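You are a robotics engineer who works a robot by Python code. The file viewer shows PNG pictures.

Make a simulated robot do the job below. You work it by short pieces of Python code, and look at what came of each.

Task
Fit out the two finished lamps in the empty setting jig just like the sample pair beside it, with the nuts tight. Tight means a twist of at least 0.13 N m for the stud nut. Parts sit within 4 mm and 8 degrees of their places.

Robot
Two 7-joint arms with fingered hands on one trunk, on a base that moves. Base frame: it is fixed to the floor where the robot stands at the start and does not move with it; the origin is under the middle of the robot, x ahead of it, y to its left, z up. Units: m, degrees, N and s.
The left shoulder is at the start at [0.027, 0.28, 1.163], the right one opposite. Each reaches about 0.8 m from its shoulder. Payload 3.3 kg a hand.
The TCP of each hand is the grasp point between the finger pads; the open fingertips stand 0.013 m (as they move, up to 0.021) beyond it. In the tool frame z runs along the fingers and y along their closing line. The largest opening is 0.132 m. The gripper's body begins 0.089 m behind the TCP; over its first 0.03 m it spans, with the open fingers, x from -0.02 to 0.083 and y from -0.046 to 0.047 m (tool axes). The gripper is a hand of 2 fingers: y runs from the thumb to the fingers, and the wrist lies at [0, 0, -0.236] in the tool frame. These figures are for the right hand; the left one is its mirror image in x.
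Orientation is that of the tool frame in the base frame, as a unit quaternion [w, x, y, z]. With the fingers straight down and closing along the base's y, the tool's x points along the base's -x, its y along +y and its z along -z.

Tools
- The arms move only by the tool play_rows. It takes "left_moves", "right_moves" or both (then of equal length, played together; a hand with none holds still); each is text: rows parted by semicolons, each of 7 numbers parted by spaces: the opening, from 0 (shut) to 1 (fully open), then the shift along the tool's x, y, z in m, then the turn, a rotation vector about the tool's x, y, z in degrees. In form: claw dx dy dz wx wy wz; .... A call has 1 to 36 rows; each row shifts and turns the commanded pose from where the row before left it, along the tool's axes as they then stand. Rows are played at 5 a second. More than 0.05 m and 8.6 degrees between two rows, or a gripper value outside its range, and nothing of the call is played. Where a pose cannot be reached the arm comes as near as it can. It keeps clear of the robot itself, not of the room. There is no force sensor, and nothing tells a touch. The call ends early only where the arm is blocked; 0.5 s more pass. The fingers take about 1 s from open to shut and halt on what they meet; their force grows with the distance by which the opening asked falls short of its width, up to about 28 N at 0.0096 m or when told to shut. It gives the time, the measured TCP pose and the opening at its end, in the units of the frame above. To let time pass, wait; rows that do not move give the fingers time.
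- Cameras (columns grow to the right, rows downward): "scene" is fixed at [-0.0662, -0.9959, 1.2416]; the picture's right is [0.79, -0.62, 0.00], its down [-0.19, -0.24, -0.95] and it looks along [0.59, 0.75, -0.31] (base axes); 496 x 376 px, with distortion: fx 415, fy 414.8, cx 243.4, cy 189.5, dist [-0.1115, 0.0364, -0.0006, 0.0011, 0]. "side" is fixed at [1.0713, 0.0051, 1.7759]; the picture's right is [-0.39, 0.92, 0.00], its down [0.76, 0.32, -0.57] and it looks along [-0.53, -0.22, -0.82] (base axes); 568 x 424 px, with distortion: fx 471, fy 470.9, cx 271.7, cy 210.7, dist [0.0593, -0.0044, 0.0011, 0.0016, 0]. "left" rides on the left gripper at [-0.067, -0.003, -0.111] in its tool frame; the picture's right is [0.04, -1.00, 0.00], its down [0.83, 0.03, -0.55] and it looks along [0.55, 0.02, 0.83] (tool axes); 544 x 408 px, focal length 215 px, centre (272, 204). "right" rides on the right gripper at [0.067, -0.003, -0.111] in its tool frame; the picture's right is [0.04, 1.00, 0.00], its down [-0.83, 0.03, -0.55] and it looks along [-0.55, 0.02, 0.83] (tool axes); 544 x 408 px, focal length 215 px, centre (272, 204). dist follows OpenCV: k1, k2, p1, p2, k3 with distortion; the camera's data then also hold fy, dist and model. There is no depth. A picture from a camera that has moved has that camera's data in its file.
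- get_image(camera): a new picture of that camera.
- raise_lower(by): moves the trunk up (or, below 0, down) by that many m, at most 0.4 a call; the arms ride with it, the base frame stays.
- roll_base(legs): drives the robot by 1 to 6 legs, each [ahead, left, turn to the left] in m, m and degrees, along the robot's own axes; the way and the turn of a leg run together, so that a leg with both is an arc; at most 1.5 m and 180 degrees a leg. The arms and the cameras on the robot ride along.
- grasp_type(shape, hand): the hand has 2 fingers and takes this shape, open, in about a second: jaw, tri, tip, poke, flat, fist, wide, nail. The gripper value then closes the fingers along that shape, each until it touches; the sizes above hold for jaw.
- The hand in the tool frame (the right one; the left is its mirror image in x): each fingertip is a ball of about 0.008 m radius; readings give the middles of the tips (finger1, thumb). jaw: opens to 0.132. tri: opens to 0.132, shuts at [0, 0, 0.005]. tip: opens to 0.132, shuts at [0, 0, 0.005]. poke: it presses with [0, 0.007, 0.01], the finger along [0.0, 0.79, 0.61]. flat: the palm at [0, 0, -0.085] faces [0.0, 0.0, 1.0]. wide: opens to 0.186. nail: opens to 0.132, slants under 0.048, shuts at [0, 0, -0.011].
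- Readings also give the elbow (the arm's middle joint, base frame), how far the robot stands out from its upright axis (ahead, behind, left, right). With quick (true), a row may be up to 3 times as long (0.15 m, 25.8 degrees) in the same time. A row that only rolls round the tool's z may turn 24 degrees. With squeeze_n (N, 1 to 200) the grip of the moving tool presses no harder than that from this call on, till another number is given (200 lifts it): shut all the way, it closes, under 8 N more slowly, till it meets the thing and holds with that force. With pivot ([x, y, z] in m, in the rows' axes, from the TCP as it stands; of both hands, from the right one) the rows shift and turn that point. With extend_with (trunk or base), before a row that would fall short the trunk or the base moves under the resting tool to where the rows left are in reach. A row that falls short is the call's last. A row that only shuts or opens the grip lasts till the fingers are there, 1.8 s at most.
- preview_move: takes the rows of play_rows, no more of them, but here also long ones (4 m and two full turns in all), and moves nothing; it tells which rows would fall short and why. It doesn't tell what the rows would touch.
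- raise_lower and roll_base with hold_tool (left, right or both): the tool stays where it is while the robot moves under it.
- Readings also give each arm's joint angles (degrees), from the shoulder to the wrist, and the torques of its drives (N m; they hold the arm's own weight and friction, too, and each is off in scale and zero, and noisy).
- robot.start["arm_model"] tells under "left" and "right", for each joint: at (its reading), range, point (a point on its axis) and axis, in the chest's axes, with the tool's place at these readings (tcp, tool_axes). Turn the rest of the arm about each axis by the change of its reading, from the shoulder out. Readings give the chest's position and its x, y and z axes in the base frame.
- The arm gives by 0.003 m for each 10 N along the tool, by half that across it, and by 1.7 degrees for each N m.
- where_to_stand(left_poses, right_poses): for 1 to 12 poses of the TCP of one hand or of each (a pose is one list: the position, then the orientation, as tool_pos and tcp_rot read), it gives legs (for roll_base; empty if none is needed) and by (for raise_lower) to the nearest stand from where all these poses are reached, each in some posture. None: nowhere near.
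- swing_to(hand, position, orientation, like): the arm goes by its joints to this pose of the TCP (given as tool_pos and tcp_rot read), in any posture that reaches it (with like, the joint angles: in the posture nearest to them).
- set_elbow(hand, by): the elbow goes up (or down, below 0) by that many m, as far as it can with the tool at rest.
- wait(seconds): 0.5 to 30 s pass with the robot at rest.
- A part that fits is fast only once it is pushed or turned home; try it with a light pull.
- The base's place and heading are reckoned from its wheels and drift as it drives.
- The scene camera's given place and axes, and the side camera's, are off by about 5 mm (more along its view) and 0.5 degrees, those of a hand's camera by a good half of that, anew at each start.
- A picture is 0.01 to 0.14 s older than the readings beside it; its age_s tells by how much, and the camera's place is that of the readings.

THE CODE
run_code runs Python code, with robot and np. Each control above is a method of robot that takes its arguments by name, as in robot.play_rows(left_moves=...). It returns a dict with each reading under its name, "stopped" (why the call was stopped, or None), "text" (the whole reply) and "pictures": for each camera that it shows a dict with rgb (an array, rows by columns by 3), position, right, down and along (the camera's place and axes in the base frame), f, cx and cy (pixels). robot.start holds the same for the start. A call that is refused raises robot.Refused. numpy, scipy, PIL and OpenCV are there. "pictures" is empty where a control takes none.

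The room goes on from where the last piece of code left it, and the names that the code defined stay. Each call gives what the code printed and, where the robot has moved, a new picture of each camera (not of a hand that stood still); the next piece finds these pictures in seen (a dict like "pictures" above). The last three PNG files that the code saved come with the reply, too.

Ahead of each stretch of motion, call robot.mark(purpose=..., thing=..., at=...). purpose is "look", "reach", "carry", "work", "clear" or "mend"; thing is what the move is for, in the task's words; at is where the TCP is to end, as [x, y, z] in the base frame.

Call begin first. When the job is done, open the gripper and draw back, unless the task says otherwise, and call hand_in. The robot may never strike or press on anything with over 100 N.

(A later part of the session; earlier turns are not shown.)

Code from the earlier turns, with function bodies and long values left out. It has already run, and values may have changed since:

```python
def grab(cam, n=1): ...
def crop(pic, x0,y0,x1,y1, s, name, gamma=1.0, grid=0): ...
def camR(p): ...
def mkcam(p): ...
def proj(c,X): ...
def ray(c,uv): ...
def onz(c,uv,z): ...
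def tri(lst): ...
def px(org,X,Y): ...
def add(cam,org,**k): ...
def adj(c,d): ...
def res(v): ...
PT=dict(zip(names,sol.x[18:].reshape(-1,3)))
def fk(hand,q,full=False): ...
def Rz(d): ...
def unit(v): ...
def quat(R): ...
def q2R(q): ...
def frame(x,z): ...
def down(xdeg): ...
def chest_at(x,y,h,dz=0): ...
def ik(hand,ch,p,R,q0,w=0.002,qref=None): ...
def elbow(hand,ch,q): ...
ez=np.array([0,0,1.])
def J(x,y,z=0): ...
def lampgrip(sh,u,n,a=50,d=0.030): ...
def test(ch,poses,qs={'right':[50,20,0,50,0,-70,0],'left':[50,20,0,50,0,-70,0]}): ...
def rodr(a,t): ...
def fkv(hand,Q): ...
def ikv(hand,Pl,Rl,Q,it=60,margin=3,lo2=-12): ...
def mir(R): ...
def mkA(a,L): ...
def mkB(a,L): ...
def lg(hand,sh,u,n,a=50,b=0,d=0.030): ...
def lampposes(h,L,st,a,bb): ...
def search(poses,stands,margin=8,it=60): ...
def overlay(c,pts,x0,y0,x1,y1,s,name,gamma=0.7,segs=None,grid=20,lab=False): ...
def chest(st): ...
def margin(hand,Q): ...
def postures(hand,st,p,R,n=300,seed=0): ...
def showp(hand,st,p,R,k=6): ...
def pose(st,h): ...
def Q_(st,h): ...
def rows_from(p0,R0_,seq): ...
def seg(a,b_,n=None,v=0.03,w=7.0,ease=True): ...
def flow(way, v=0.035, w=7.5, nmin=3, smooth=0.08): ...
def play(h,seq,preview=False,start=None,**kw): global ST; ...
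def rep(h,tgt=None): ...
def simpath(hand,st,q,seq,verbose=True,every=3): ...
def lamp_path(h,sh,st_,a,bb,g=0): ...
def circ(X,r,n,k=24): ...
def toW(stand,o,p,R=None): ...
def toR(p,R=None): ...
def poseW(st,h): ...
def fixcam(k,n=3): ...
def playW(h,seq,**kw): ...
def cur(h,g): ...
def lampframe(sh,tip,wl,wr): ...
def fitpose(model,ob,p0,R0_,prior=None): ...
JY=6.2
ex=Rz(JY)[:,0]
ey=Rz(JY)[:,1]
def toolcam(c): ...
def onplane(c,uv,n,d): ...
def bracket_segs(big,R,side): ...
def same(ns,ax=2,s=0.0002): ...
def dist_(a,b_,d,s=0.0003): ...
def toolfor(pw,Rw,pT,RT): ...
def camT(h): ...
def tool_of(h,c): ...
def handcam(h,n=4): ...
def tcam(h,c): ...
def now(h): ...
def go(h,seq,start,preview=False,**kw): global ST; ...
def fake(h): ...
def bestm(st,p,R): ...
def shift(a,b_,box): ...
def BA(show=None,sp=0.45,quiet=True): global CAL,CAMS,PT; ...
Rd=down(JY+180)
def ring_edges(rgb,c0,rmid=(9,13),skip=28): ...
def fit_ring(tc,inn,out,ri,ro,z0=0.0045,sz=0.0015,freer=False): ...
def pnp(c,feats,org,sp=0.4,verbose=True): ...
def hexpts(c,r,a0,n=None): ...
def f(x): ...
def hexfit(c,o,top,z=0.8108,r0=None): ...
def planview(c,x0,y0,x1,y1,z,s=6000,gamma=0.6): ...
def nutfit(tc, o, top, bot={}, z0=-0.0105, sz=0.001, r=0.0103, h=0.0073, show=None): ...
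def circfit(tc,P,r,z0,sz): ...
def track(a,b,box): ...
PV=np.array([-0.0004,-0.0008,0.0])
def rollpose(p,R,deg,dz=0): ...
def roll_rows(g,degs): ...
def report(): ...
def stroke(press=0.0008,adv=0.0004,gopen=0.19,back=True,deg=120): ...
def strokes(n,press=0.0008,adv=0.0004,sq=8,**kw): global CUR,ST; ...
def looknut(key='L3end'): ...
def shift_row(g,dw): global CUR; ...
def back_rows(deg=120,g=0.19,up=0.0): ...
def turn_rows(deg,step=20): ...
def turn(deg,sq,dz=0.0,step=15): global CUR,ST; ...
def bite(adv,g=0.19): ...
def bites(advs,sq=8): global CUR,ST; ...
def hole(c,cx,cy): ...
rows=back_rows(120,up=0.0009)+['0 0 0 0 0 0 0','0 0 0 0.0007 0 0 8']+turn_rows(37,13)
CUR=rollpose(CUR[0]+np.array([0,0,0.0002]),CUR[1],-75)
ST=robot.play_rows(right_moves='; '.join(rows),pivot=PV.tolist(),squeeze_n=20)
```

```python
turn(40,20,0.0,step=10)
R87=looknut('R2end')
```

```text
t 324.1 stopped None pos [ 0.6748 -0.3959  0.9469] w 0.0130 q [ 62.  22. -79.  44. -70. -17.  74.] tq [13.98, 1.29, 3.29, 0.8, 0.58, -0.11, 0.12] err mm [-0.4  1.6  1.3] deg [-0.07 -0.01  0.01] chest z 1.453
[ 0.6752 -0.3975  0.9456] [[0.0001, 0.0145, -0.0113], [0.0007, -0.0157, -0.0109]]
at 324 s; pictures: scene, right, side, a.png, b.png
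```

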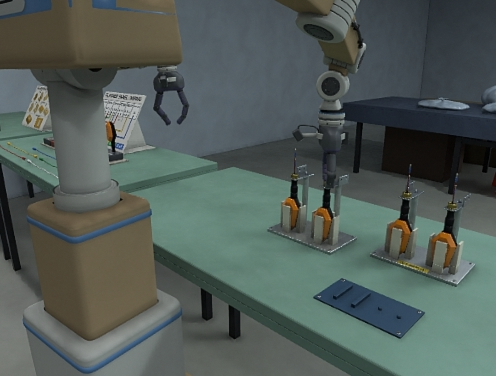

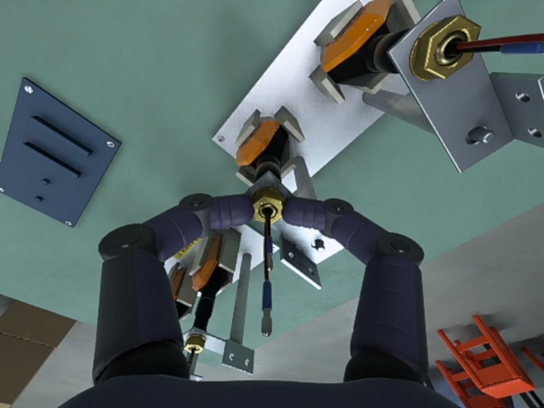

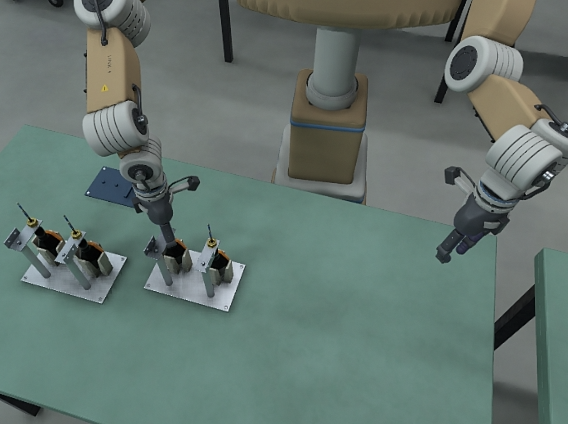

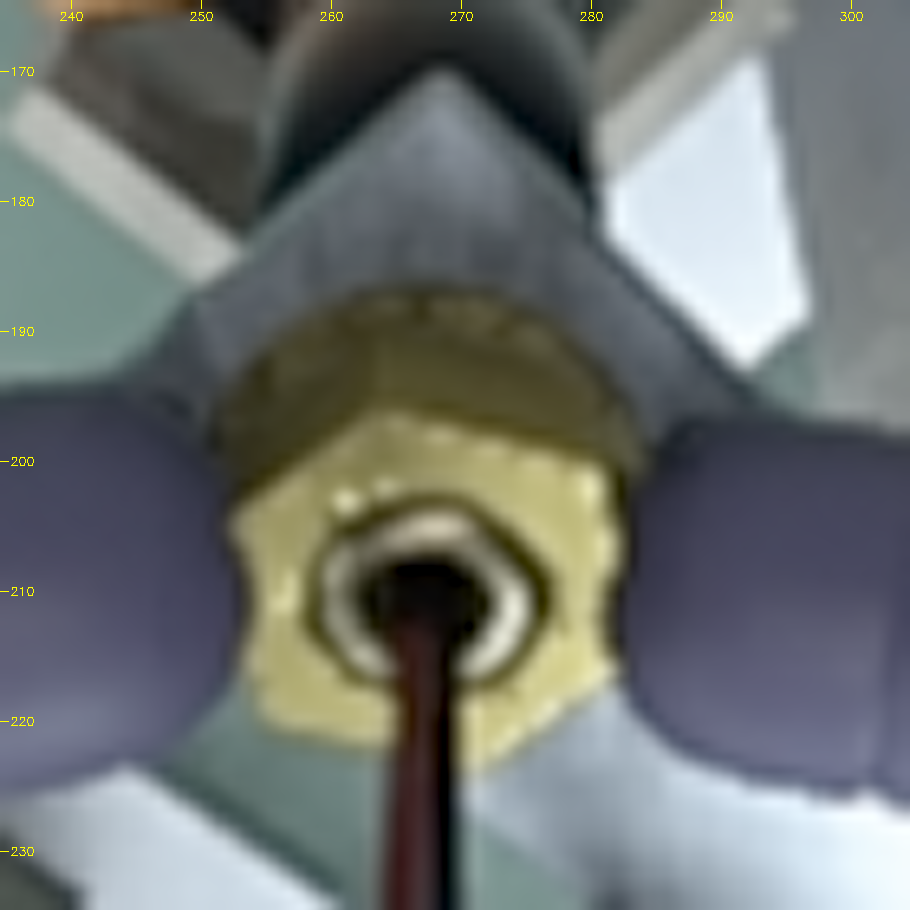

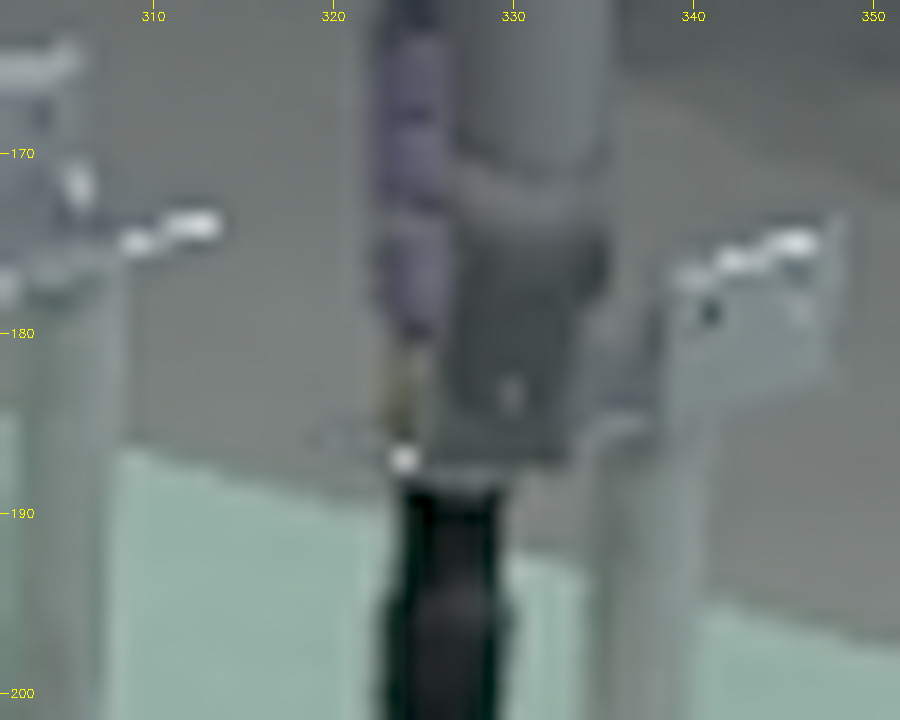

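```python
turn(20,20,0.0,step=7)
R88=looknut('R2end')
```

```text
t 325.1 stopped None pos [ 0.6749 -0.3964  0.9456] w 0.0130 q [ 60.  22. -74.  43. -71. -21.  90.] tq [14.11, 1.28, 3.47, 1.67, 0.26, 0.32, 0.16] err mm [-0.6  1.2  0. ] deg [-0.02 -0.02  0.05] chest z 1.4529
[ 0.6754 -0.3976  0.9456] [[0.0001, 0.0145, -0.0113], [0.0007, -0.0157, -0.0109]]
at 325 s; pictures: scene, right, side, a.png, b.png
```

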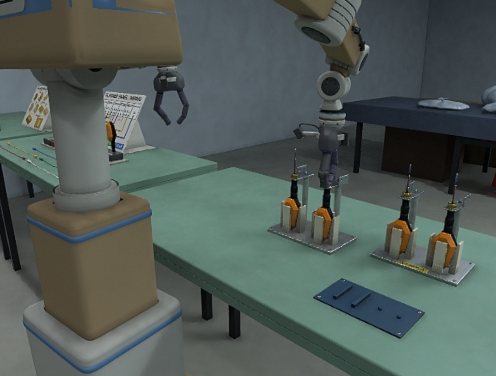

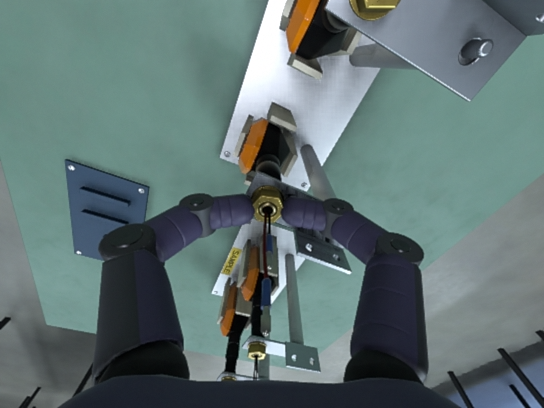

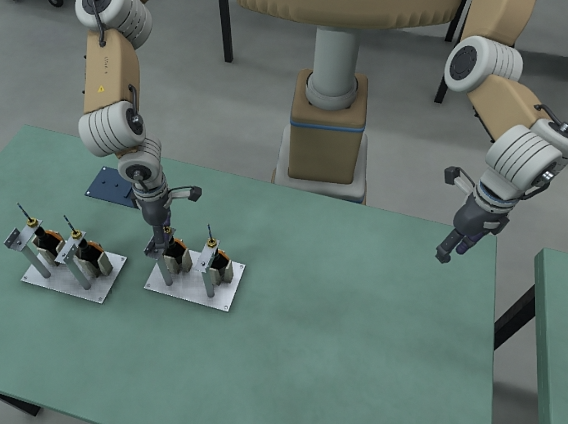

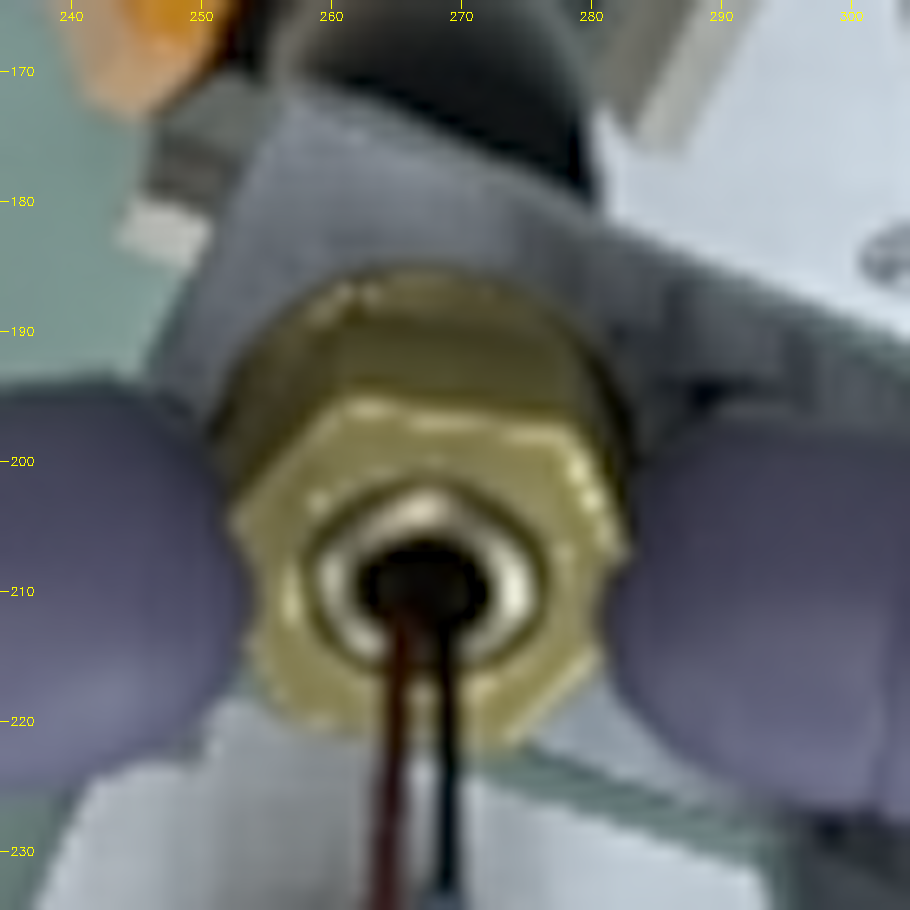

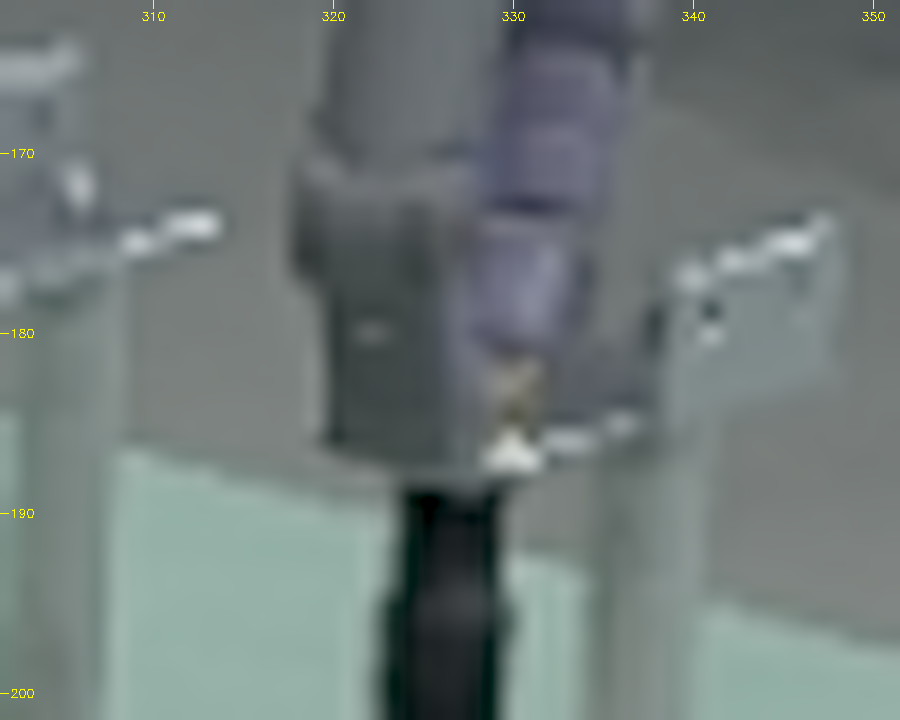

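```python
rows=back_rows(80,up=0.0013)+['0 0 0 0 0 0 0','0 0 0 0.0009 0 0 8']+turn_rows(22,8)
CUR=rollpose(CUR[0]+np.array([0,0,0.0004]),CUR[1],-50)
robot.mark(purpose='work',thing='stud nut',at=toR(CUR[0]).tolist())
ST=robot.play_rows(right_moves='; '.join(rows),pivot=PV.tolist(),squeeze_n=22); report(); print(CUR[0],ST['right_fingertips'])
R89=looknut('R2end')
```

```text
t 329.4 stopped None pos [ 0.6733 -0.3963  0.9469] w 0.0115 q [ 64.  23. -88.  47. -68. -12.  48.] tq [12.96, 2.35, 2.96, -0.46, 0.14, -0.32, 0.14] err mm [-1.4  1.2  0.9] deg [-0.01 -0.3   0.12] chest z 1.4519
[ 0.6747 -0.3975  0.946 ] [[0.0007, 0.013, -0.0108], [-0.0001, -0.0155, -0.0124]]
at 329 s; pictures: scene, right, side, a.png, b.png
```

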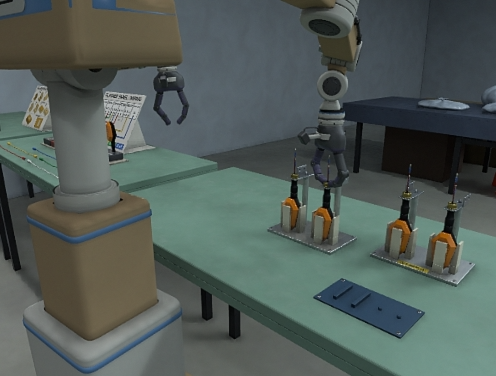

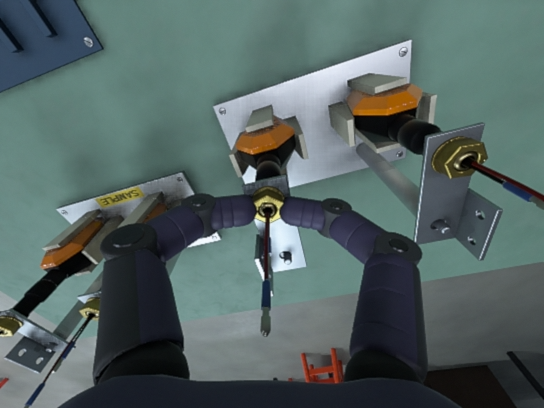

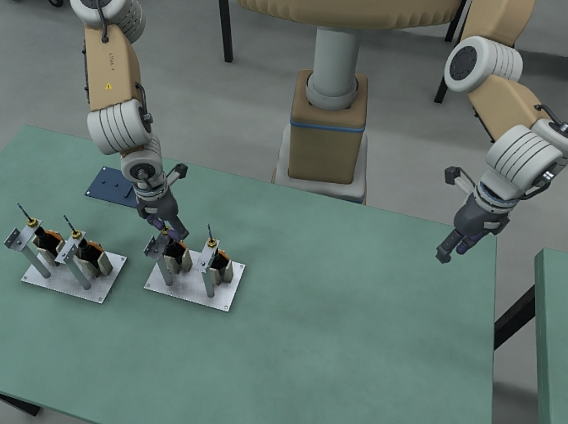

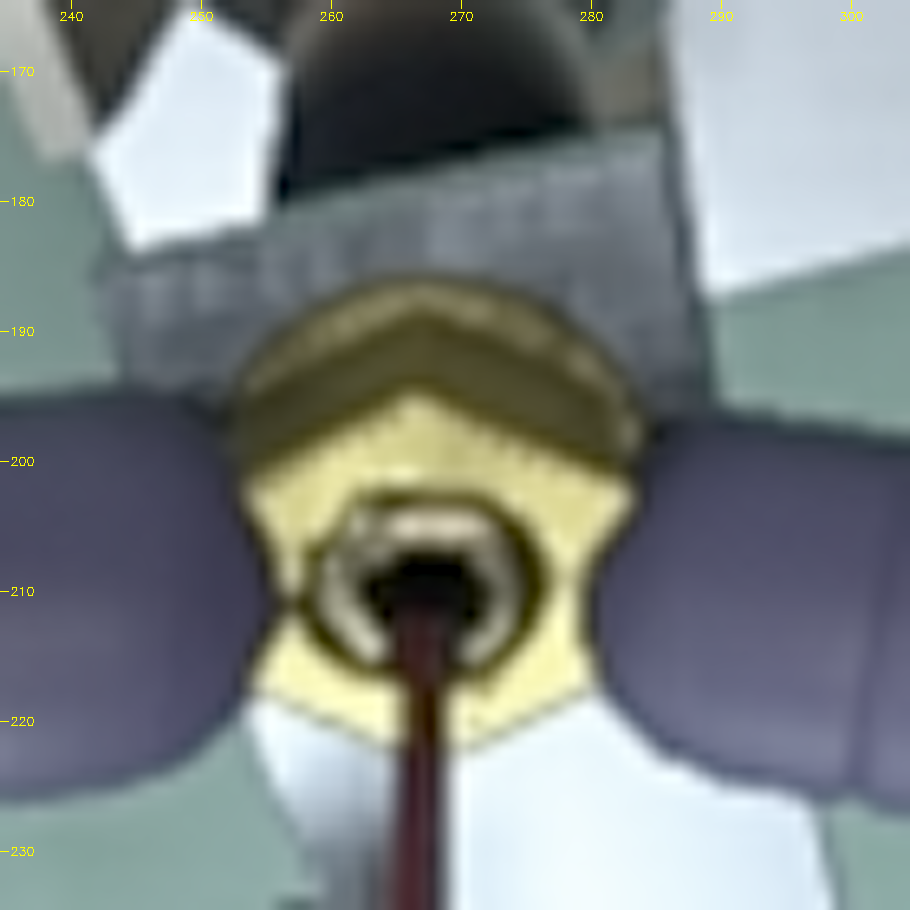

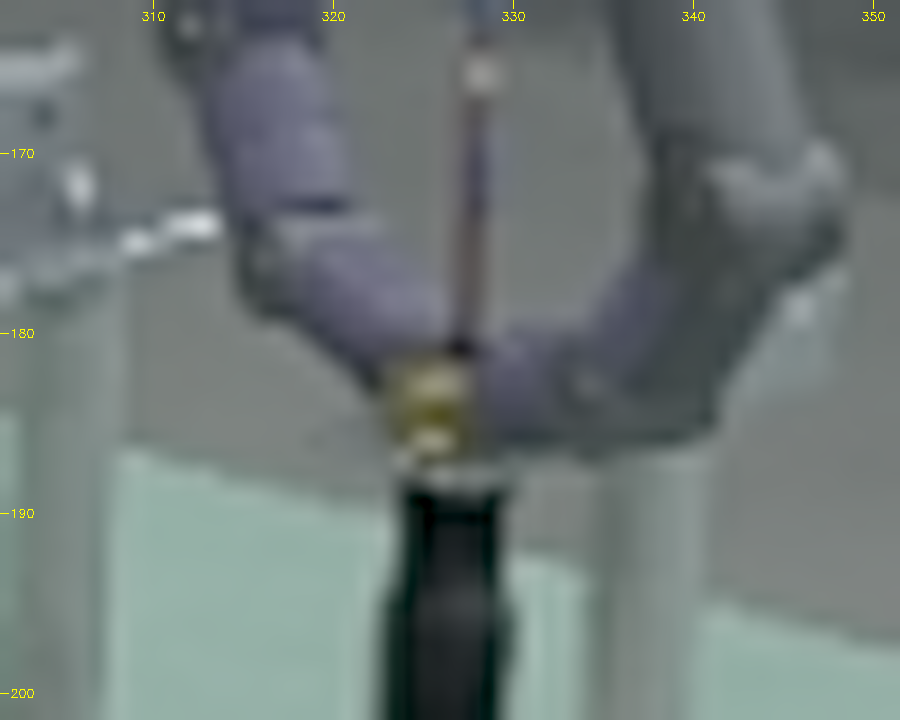

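```python
turn(25,22,0.0006,step=6)
R90=looknut('R2end')
```

```text
t 330.6 stopped None pos [ 0.6738 -0.3962  0.9481] w 0.0116 q [ 62.  23. -80.  44. -70. -16.  69.] tq [13.11, 1.38, 2.97, 0.36, 0.34, -0.31, 0.24] err mm [-1.3  1.3  2.7] deg [-0.21 -0.01  0.01] chest z 1.4519
[ 0.6751 -0.3975  0.9454] [[0.0007, 0.013, -0.0108], [-0.0001, -0.0155, -0.0124]]
at 331 s; pictures: scene, right, side, a.png, b.png
```

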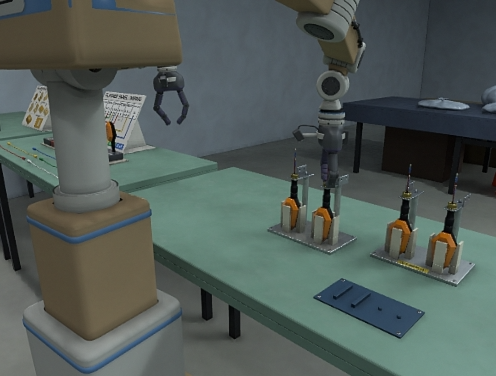

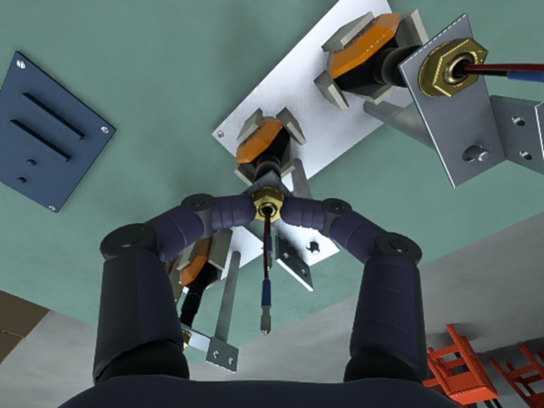

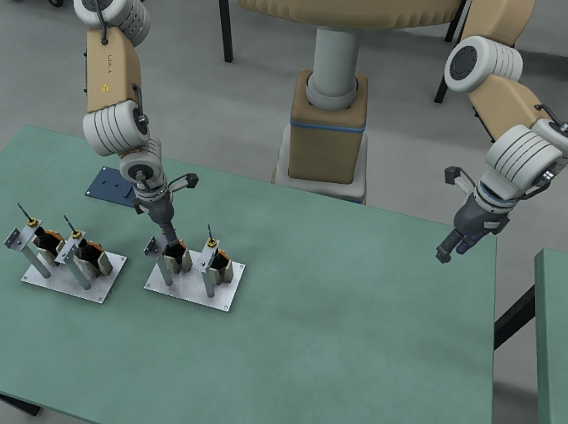

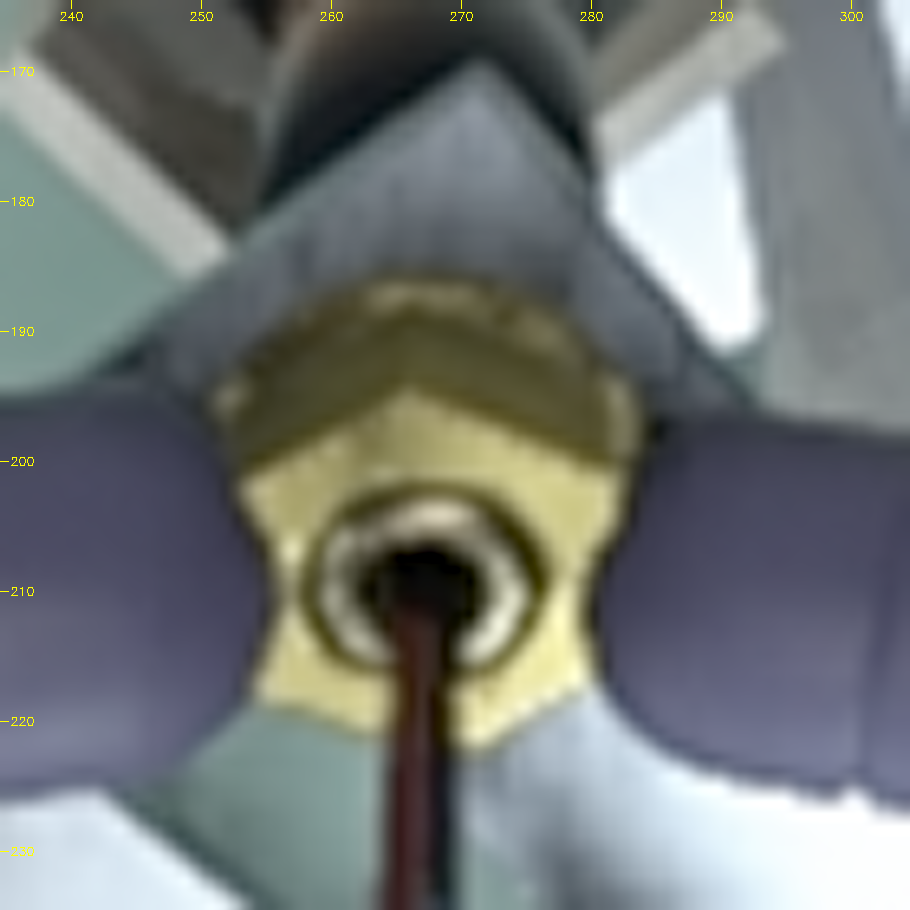

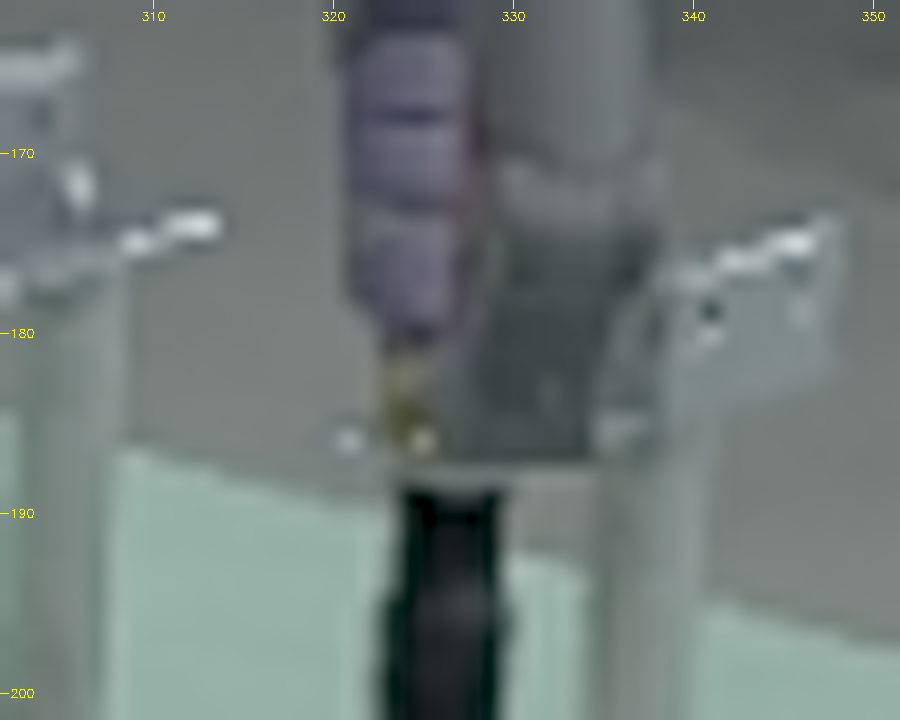

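```python
turn(16,22,0.0,step=6)
R91=looknut('R2end')
```

```text
t 331.5 stopped None pos [ 0.6754 -0.3973  0.9463] w 0.0116 q [ 61.  22. -76.  43. -71. -20.  82.] tq [12.75, 0.82, 3.21, 0.93, 0.42, 0.03, 0.28] err mm [0.1 0.2 0.9] deg [-0.04  0.11  0.62] chest z 1.4519
[ 0.6753 -0.3975  0.9454] [[-0.0009, 0.0139, -0.0109], [-0.0008, -0.0152, -0.0116]]
at 332 s; pictures: scene, right, side, a.png, b.png
```

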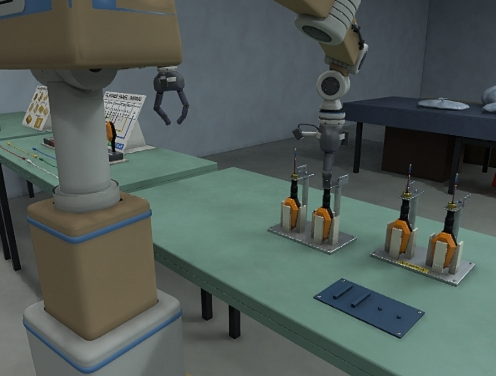

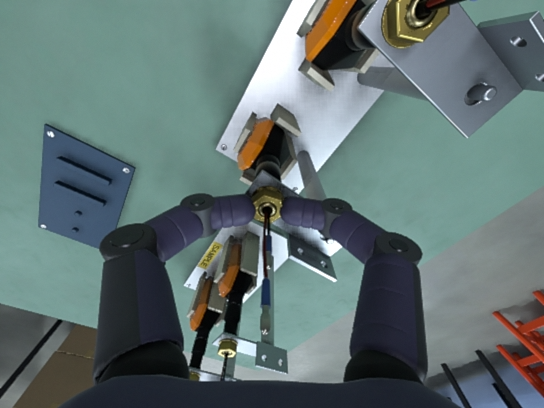

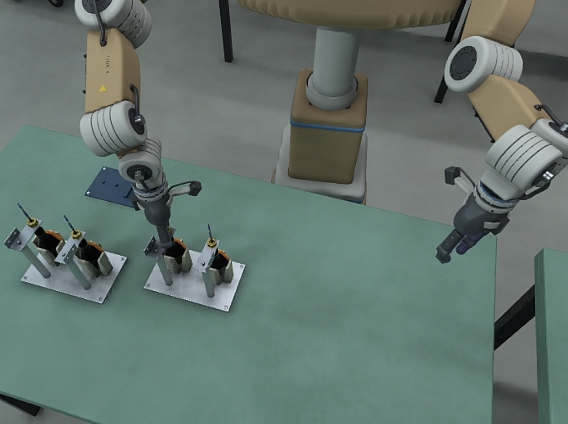

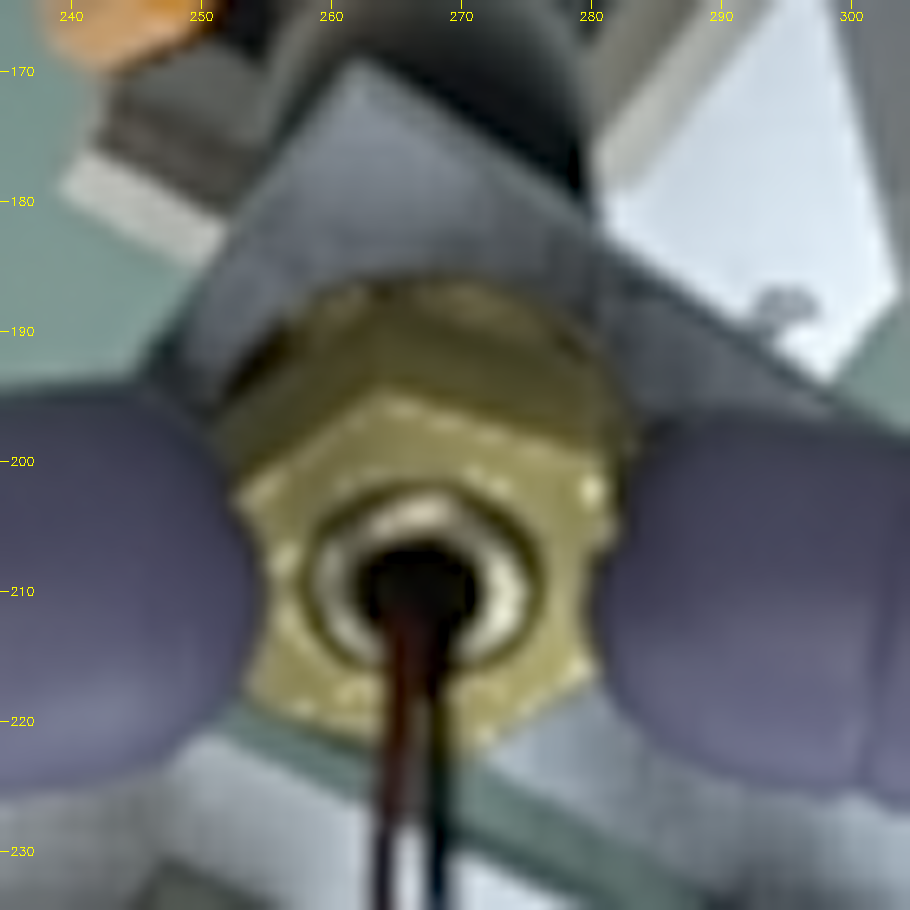

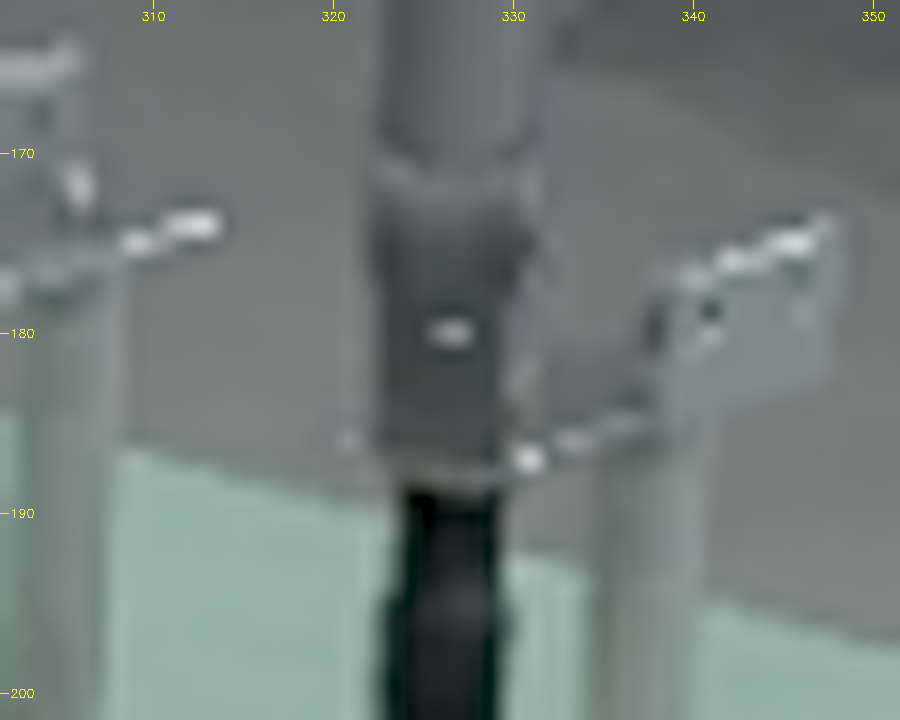

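```python
turn(8,22,0.0,step=4)
R92=looknut('R2end')
```

```text
t 332.2 stopped None pos [ 0.6735 -0.3977  0.9463] w 0.0116 q [ 60.  22. -74.  43. -72. -21.  89.] tq [12.44, 0.33, 2.95, 0.83, 0.18, 0.27, 0.32] err mm [-2.  -0.1  0.9] deg [-0.1   0.17  0.48] chest z 1.4519
[ 0.6754 -0.3976  0.9454] [[-0.0009, 0.0139, -0.0109], [-0.0008, -0.0152, -0.0116]]
at 332 s; pictures: scene, right, side, a.png, b.png
```

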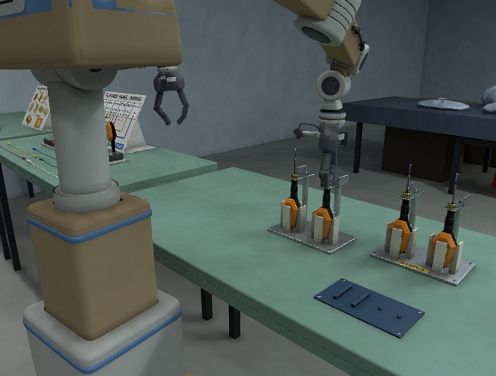

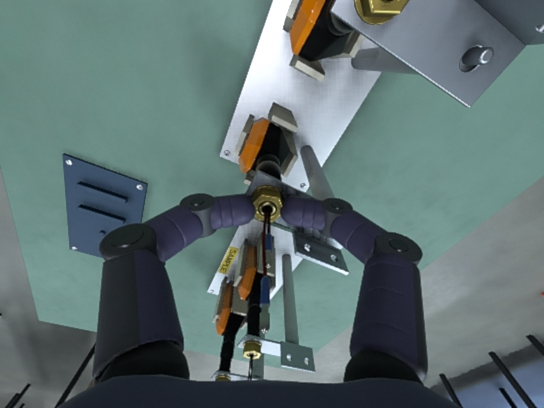

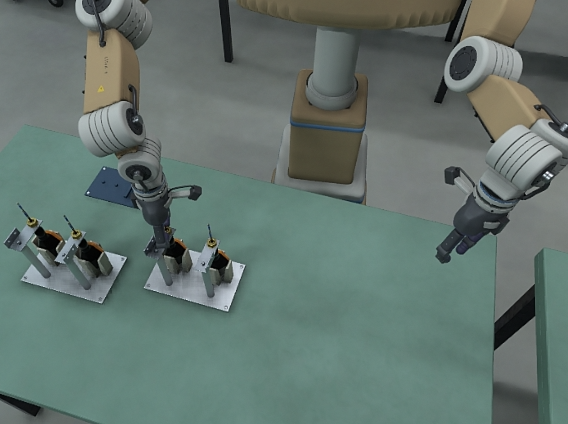

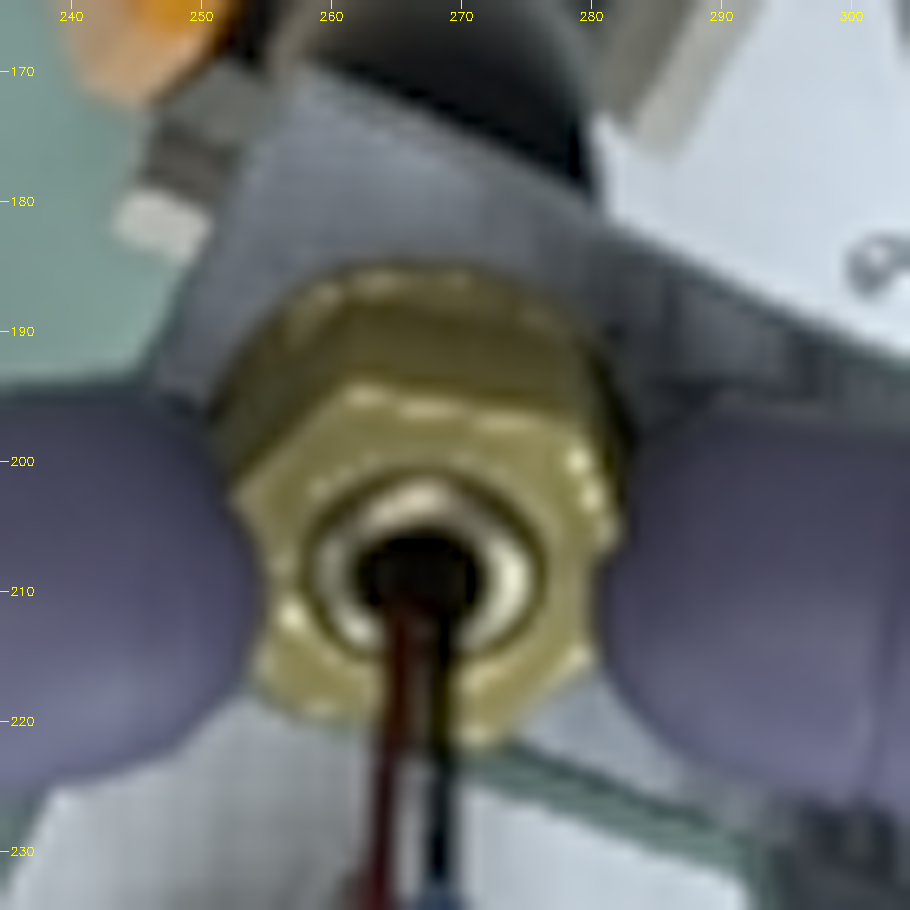

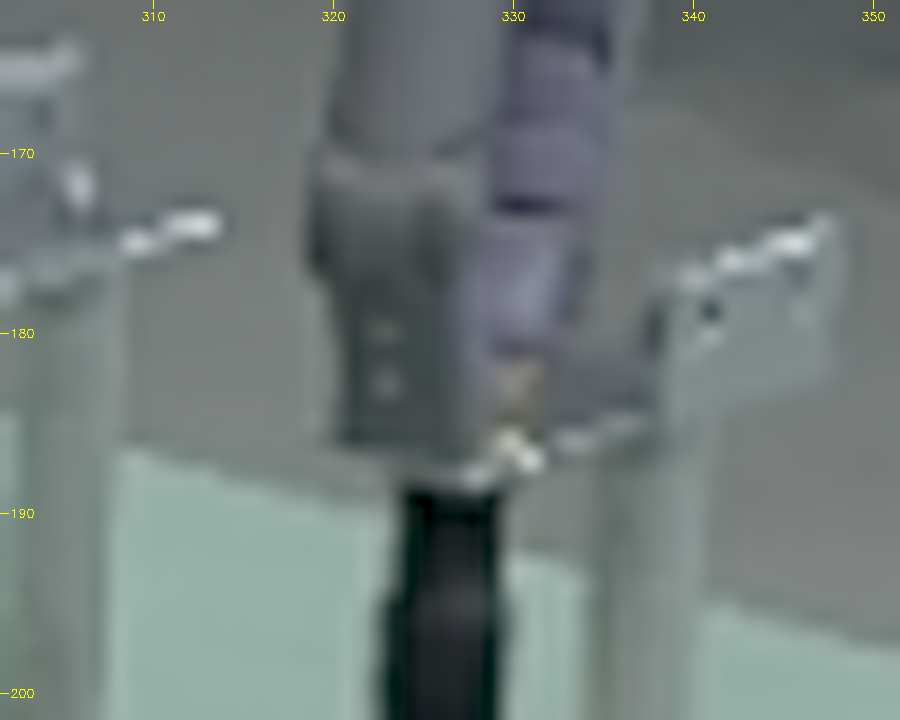

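```python
p0,R0_=CUR
up=lambda z:np.array([0,0,z])
pZ=np.array([0.555,-0.415,1.065])
seq=[(p0,R0_,0.23),(p0+up(0.004),R0_,0.23)]
way=[(p0+up(0.004),R0_,0.23),(p0+up(0.05),R0_,0.25),(p0+up(0.098)-0.004*ex,R0_,0.28),(p0+up(0.118)-0.05*ex,down(JY+180-45),0.6),(pZ,Rd,1.0)]
seq+=flow(way,v=0.028,w=7.5)
for s_ in seq: print(s_[0].round(3),round(s_[2],2),end=' | ')
rt=rows_from(p0,R0_,seq); r=robot.preview_move(right_moves=rt)['text']; print(r)
if 'every row is in reach' in r:
    n=len(seq); gl=np.interp(np.arange(n),[0,n-7,n-1],[0.128,0.128,1.0])
    robot.mark(purpose='clear',thing='stud nut',at=toR(pZ).tolist())
    ST=robot.play_rows(right_moves=rt,left_moves='; '.join('%.3f 0 0 0 0 0 0'%g for g in gl)); CUR=(pZ,Rd); report()
    R93=handcam('right',8); crop(R93,60,150,400,340,4,'a.png',0.75,20)
    S=fixcam('S',10); crop(S,265,135,485,265,6,'b.png',0.7,20)
    D=fixcam('D',10); crop(D,0,190,260,320,5,'c.png',0.75,20);
```

```text
[ 0.675 -0.398  0.945] 0.23 | [ 0.675 -0.398  0.949] 0.23 | [ 0.675 -0.398  0.959] 0.23 | [ 0.675 -0.398  0.978] 0.24 | [ 0.675 -0.398  1.006] 0.26 | [ 0.673 -0.398  1.035] 0.27 | [ 0.668 -0.398  1.049] 0.33 | [ 0.654 -0.4    1.057] 0.43 | [ 0.637 -0.402  1.062] 0.53 | [ 0.622 -0.403  1.064] 0.62 | [ 0.61  -0.405  1.064] 0.68 | [ 0.598 -0.407  1.064] 0.74 | [ 0.587 -0.409  1.065] 0.81 | [ 0.576 -0.411  1.065] 0.87 | [ 0.566 -0.413  1.065] 0.93 | [ 0.558 -0.414  1.065] 0.98 | [ 0.555 -0.415  1.065] 1.0 | every row is in reach
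right fingertips at the last pose, as now bent (base frame): [[0.552, -0.402, 1.076], [0.556, -0.432, 1.077]]
t 337.7 stopped None pos [ 0.5526 -0.4145  1.0636] w 0.1313 q [  90.   44. -110.  115.  -71.   -9.   78.] tq [11.12, 0.05, 4.31, 0.83, 0.03, 0.01, 0.06] err mm [-2.4  0.5 -1.4] deg [ 0.19 -0.1  -0.1 ] chest z 1.4496
at 338 s; pictures: scene, right, left, side, a.png, b.png, c.png
```

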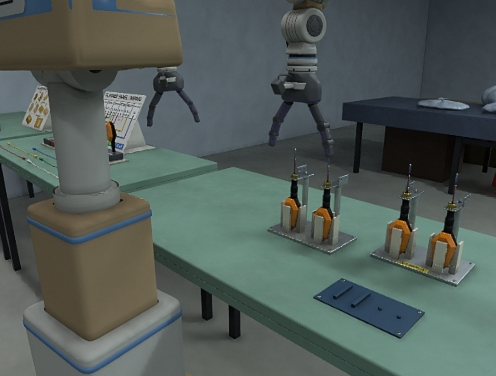

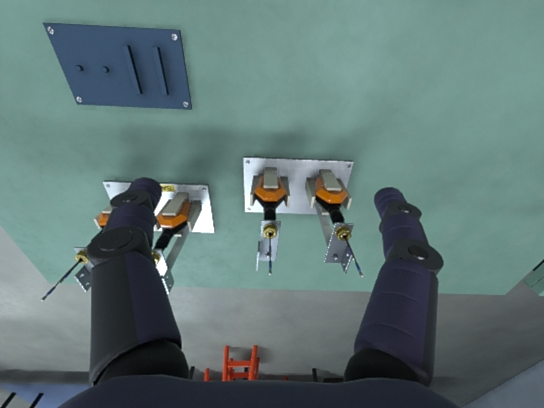

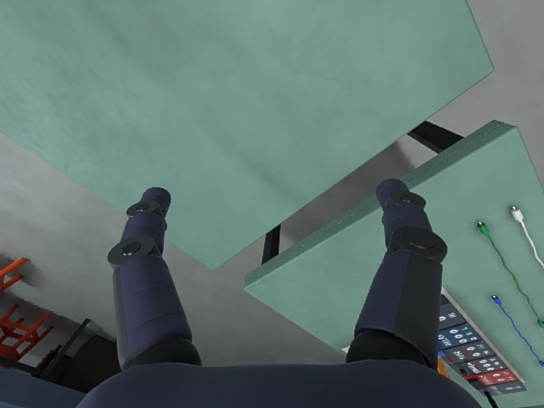

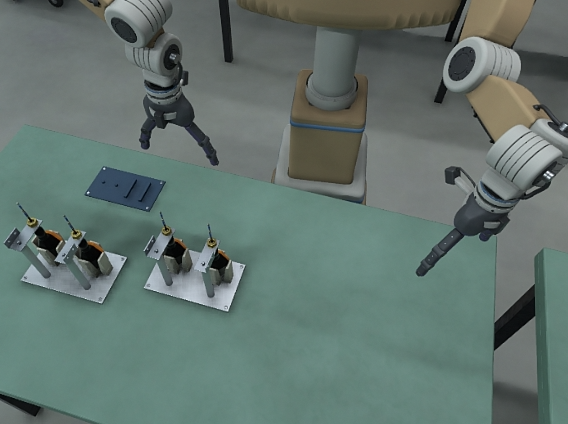

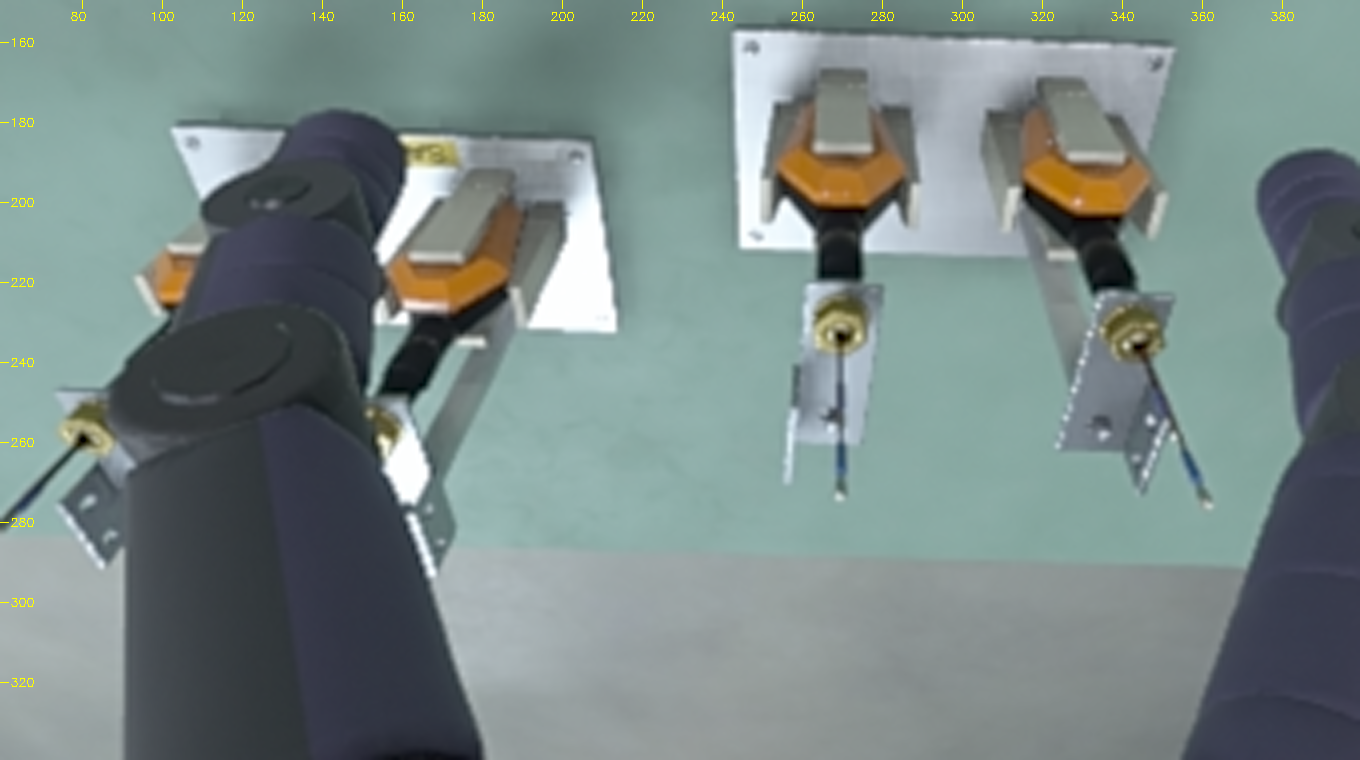

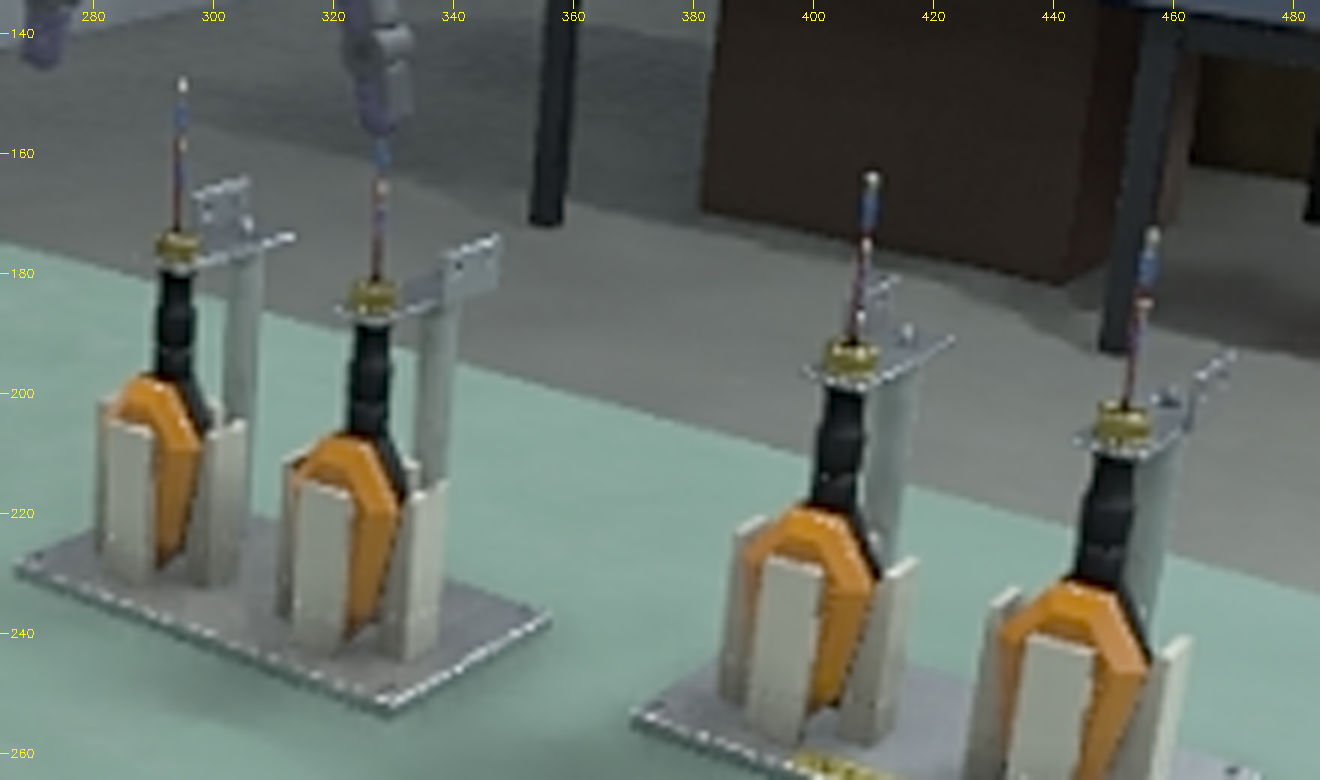

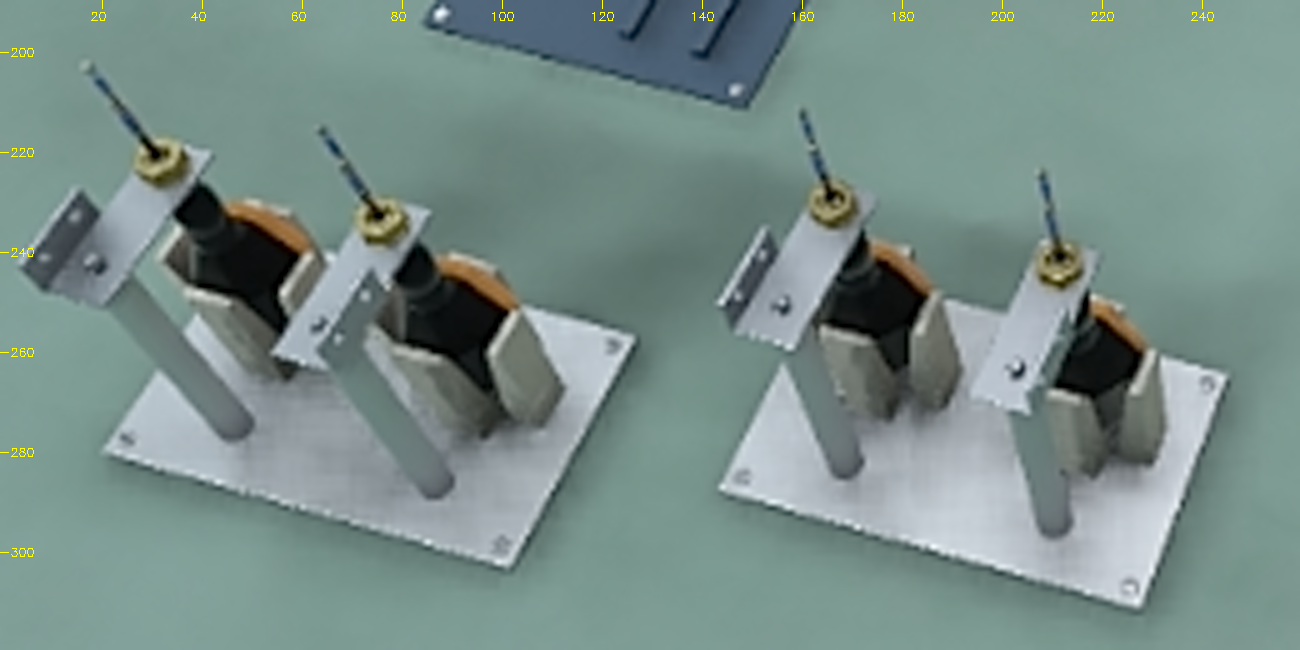

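```python
oS=(265,135,6); oD=(0,190,5)
def tri2(a,b):
    A=np.zeros((3,3)); B=np.zeros(3)
    for c,u in ((S,px(oS,*a)),(D,px(oD,*b))):
        d=ray(c,u); d=d/np.linalg.norm(d); M=np.eye(3)-np.outer(d,d); A+=M; B+=M@c['pos']
    return np.linalg.solve(A,B)
F={'L':((177,236),(1060,261),(182,82),(1043,173)),'R':((374,287),(831,200),None,(803,112)),
   'sL':((852,348),(379,216),(872,178),(322,130)),'sR':((1123,411),(159,157),(1153,233),(86,64))}
pin={'L':(1016,368),'R':(781,304),'sL':(319,326),'sR':(95,262)}
E=np.array([ex,ey,ez])
for k,(a,b,c_,d_) in F.items():
    n_=tri2(a,b); t_=tri2(c_,d_) if c_ else onz(D,px(oD,*d_),1.0226); p_=onz(D,px(oD,*pin[k]),0.953)
    v=E@(t_-n_); print(k,'nut top',n_.round(4),'from pin',(E@(n_-p_)*1000).round(1),'lean deg',np.degrees(v[:2]/v[2]).round(1))
oR=(60,150,4)
for k,(a,b) in {'R':((884,286),(861,443)),'L':((1097,292),(1056,448))}.items():
    v=E@(onz(R93,px(oR,*b),0.948)-onz(R93,px(oR,*a),0.948)); print(k,'bracket edge turn',np.degrees(np.arctan2(v[1],v[0])).round(1),'len',(np.linalg.norm(v)*1000).round(1))
print('pins',PT['pinL'],PT['pinR'])
for k,u in (('R',(841,331)),('L',(1134,337))):
    X=onz(R93,px(oR,*u),0.957); print(k,(E@(X-PT['pin'+k])*1000).round(1))
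```

```text
L nut top [ 0.6618 -0.2983  0.9569] from pin [-48.7   0.4   3.9] lean deg [0.4 0.5]
R nut top [ 0.6719 -0.3978  0.9564] from pin [-49.2   0.7   3.4] lean deg [1.3 1.4]
sL nut top [ 0.7496 -0.5609  0.9573] from pin [-50.   -1.1   4.3] lean deg [1.1 0.8]
sR nut top [ 0.7604 -0.6594  0.9578] from pin [-48.8  -0.5   4.8] lean deg [-0.4 -0.9]
R bracket edge turn -2.9 len 75.8
L bracket edge turn -0.3 len 75.8
pins [ 0.7091 -0.294   0.9544] [ 0.7203 -0.3931  0.9544]
R [-50.4   0.9   2.6]
L [-51.2  -1.7   2.6]
at 338 s; pictures: none, as the robot has not moved
```

Request:
hand_in()

```text
Handed in.
```

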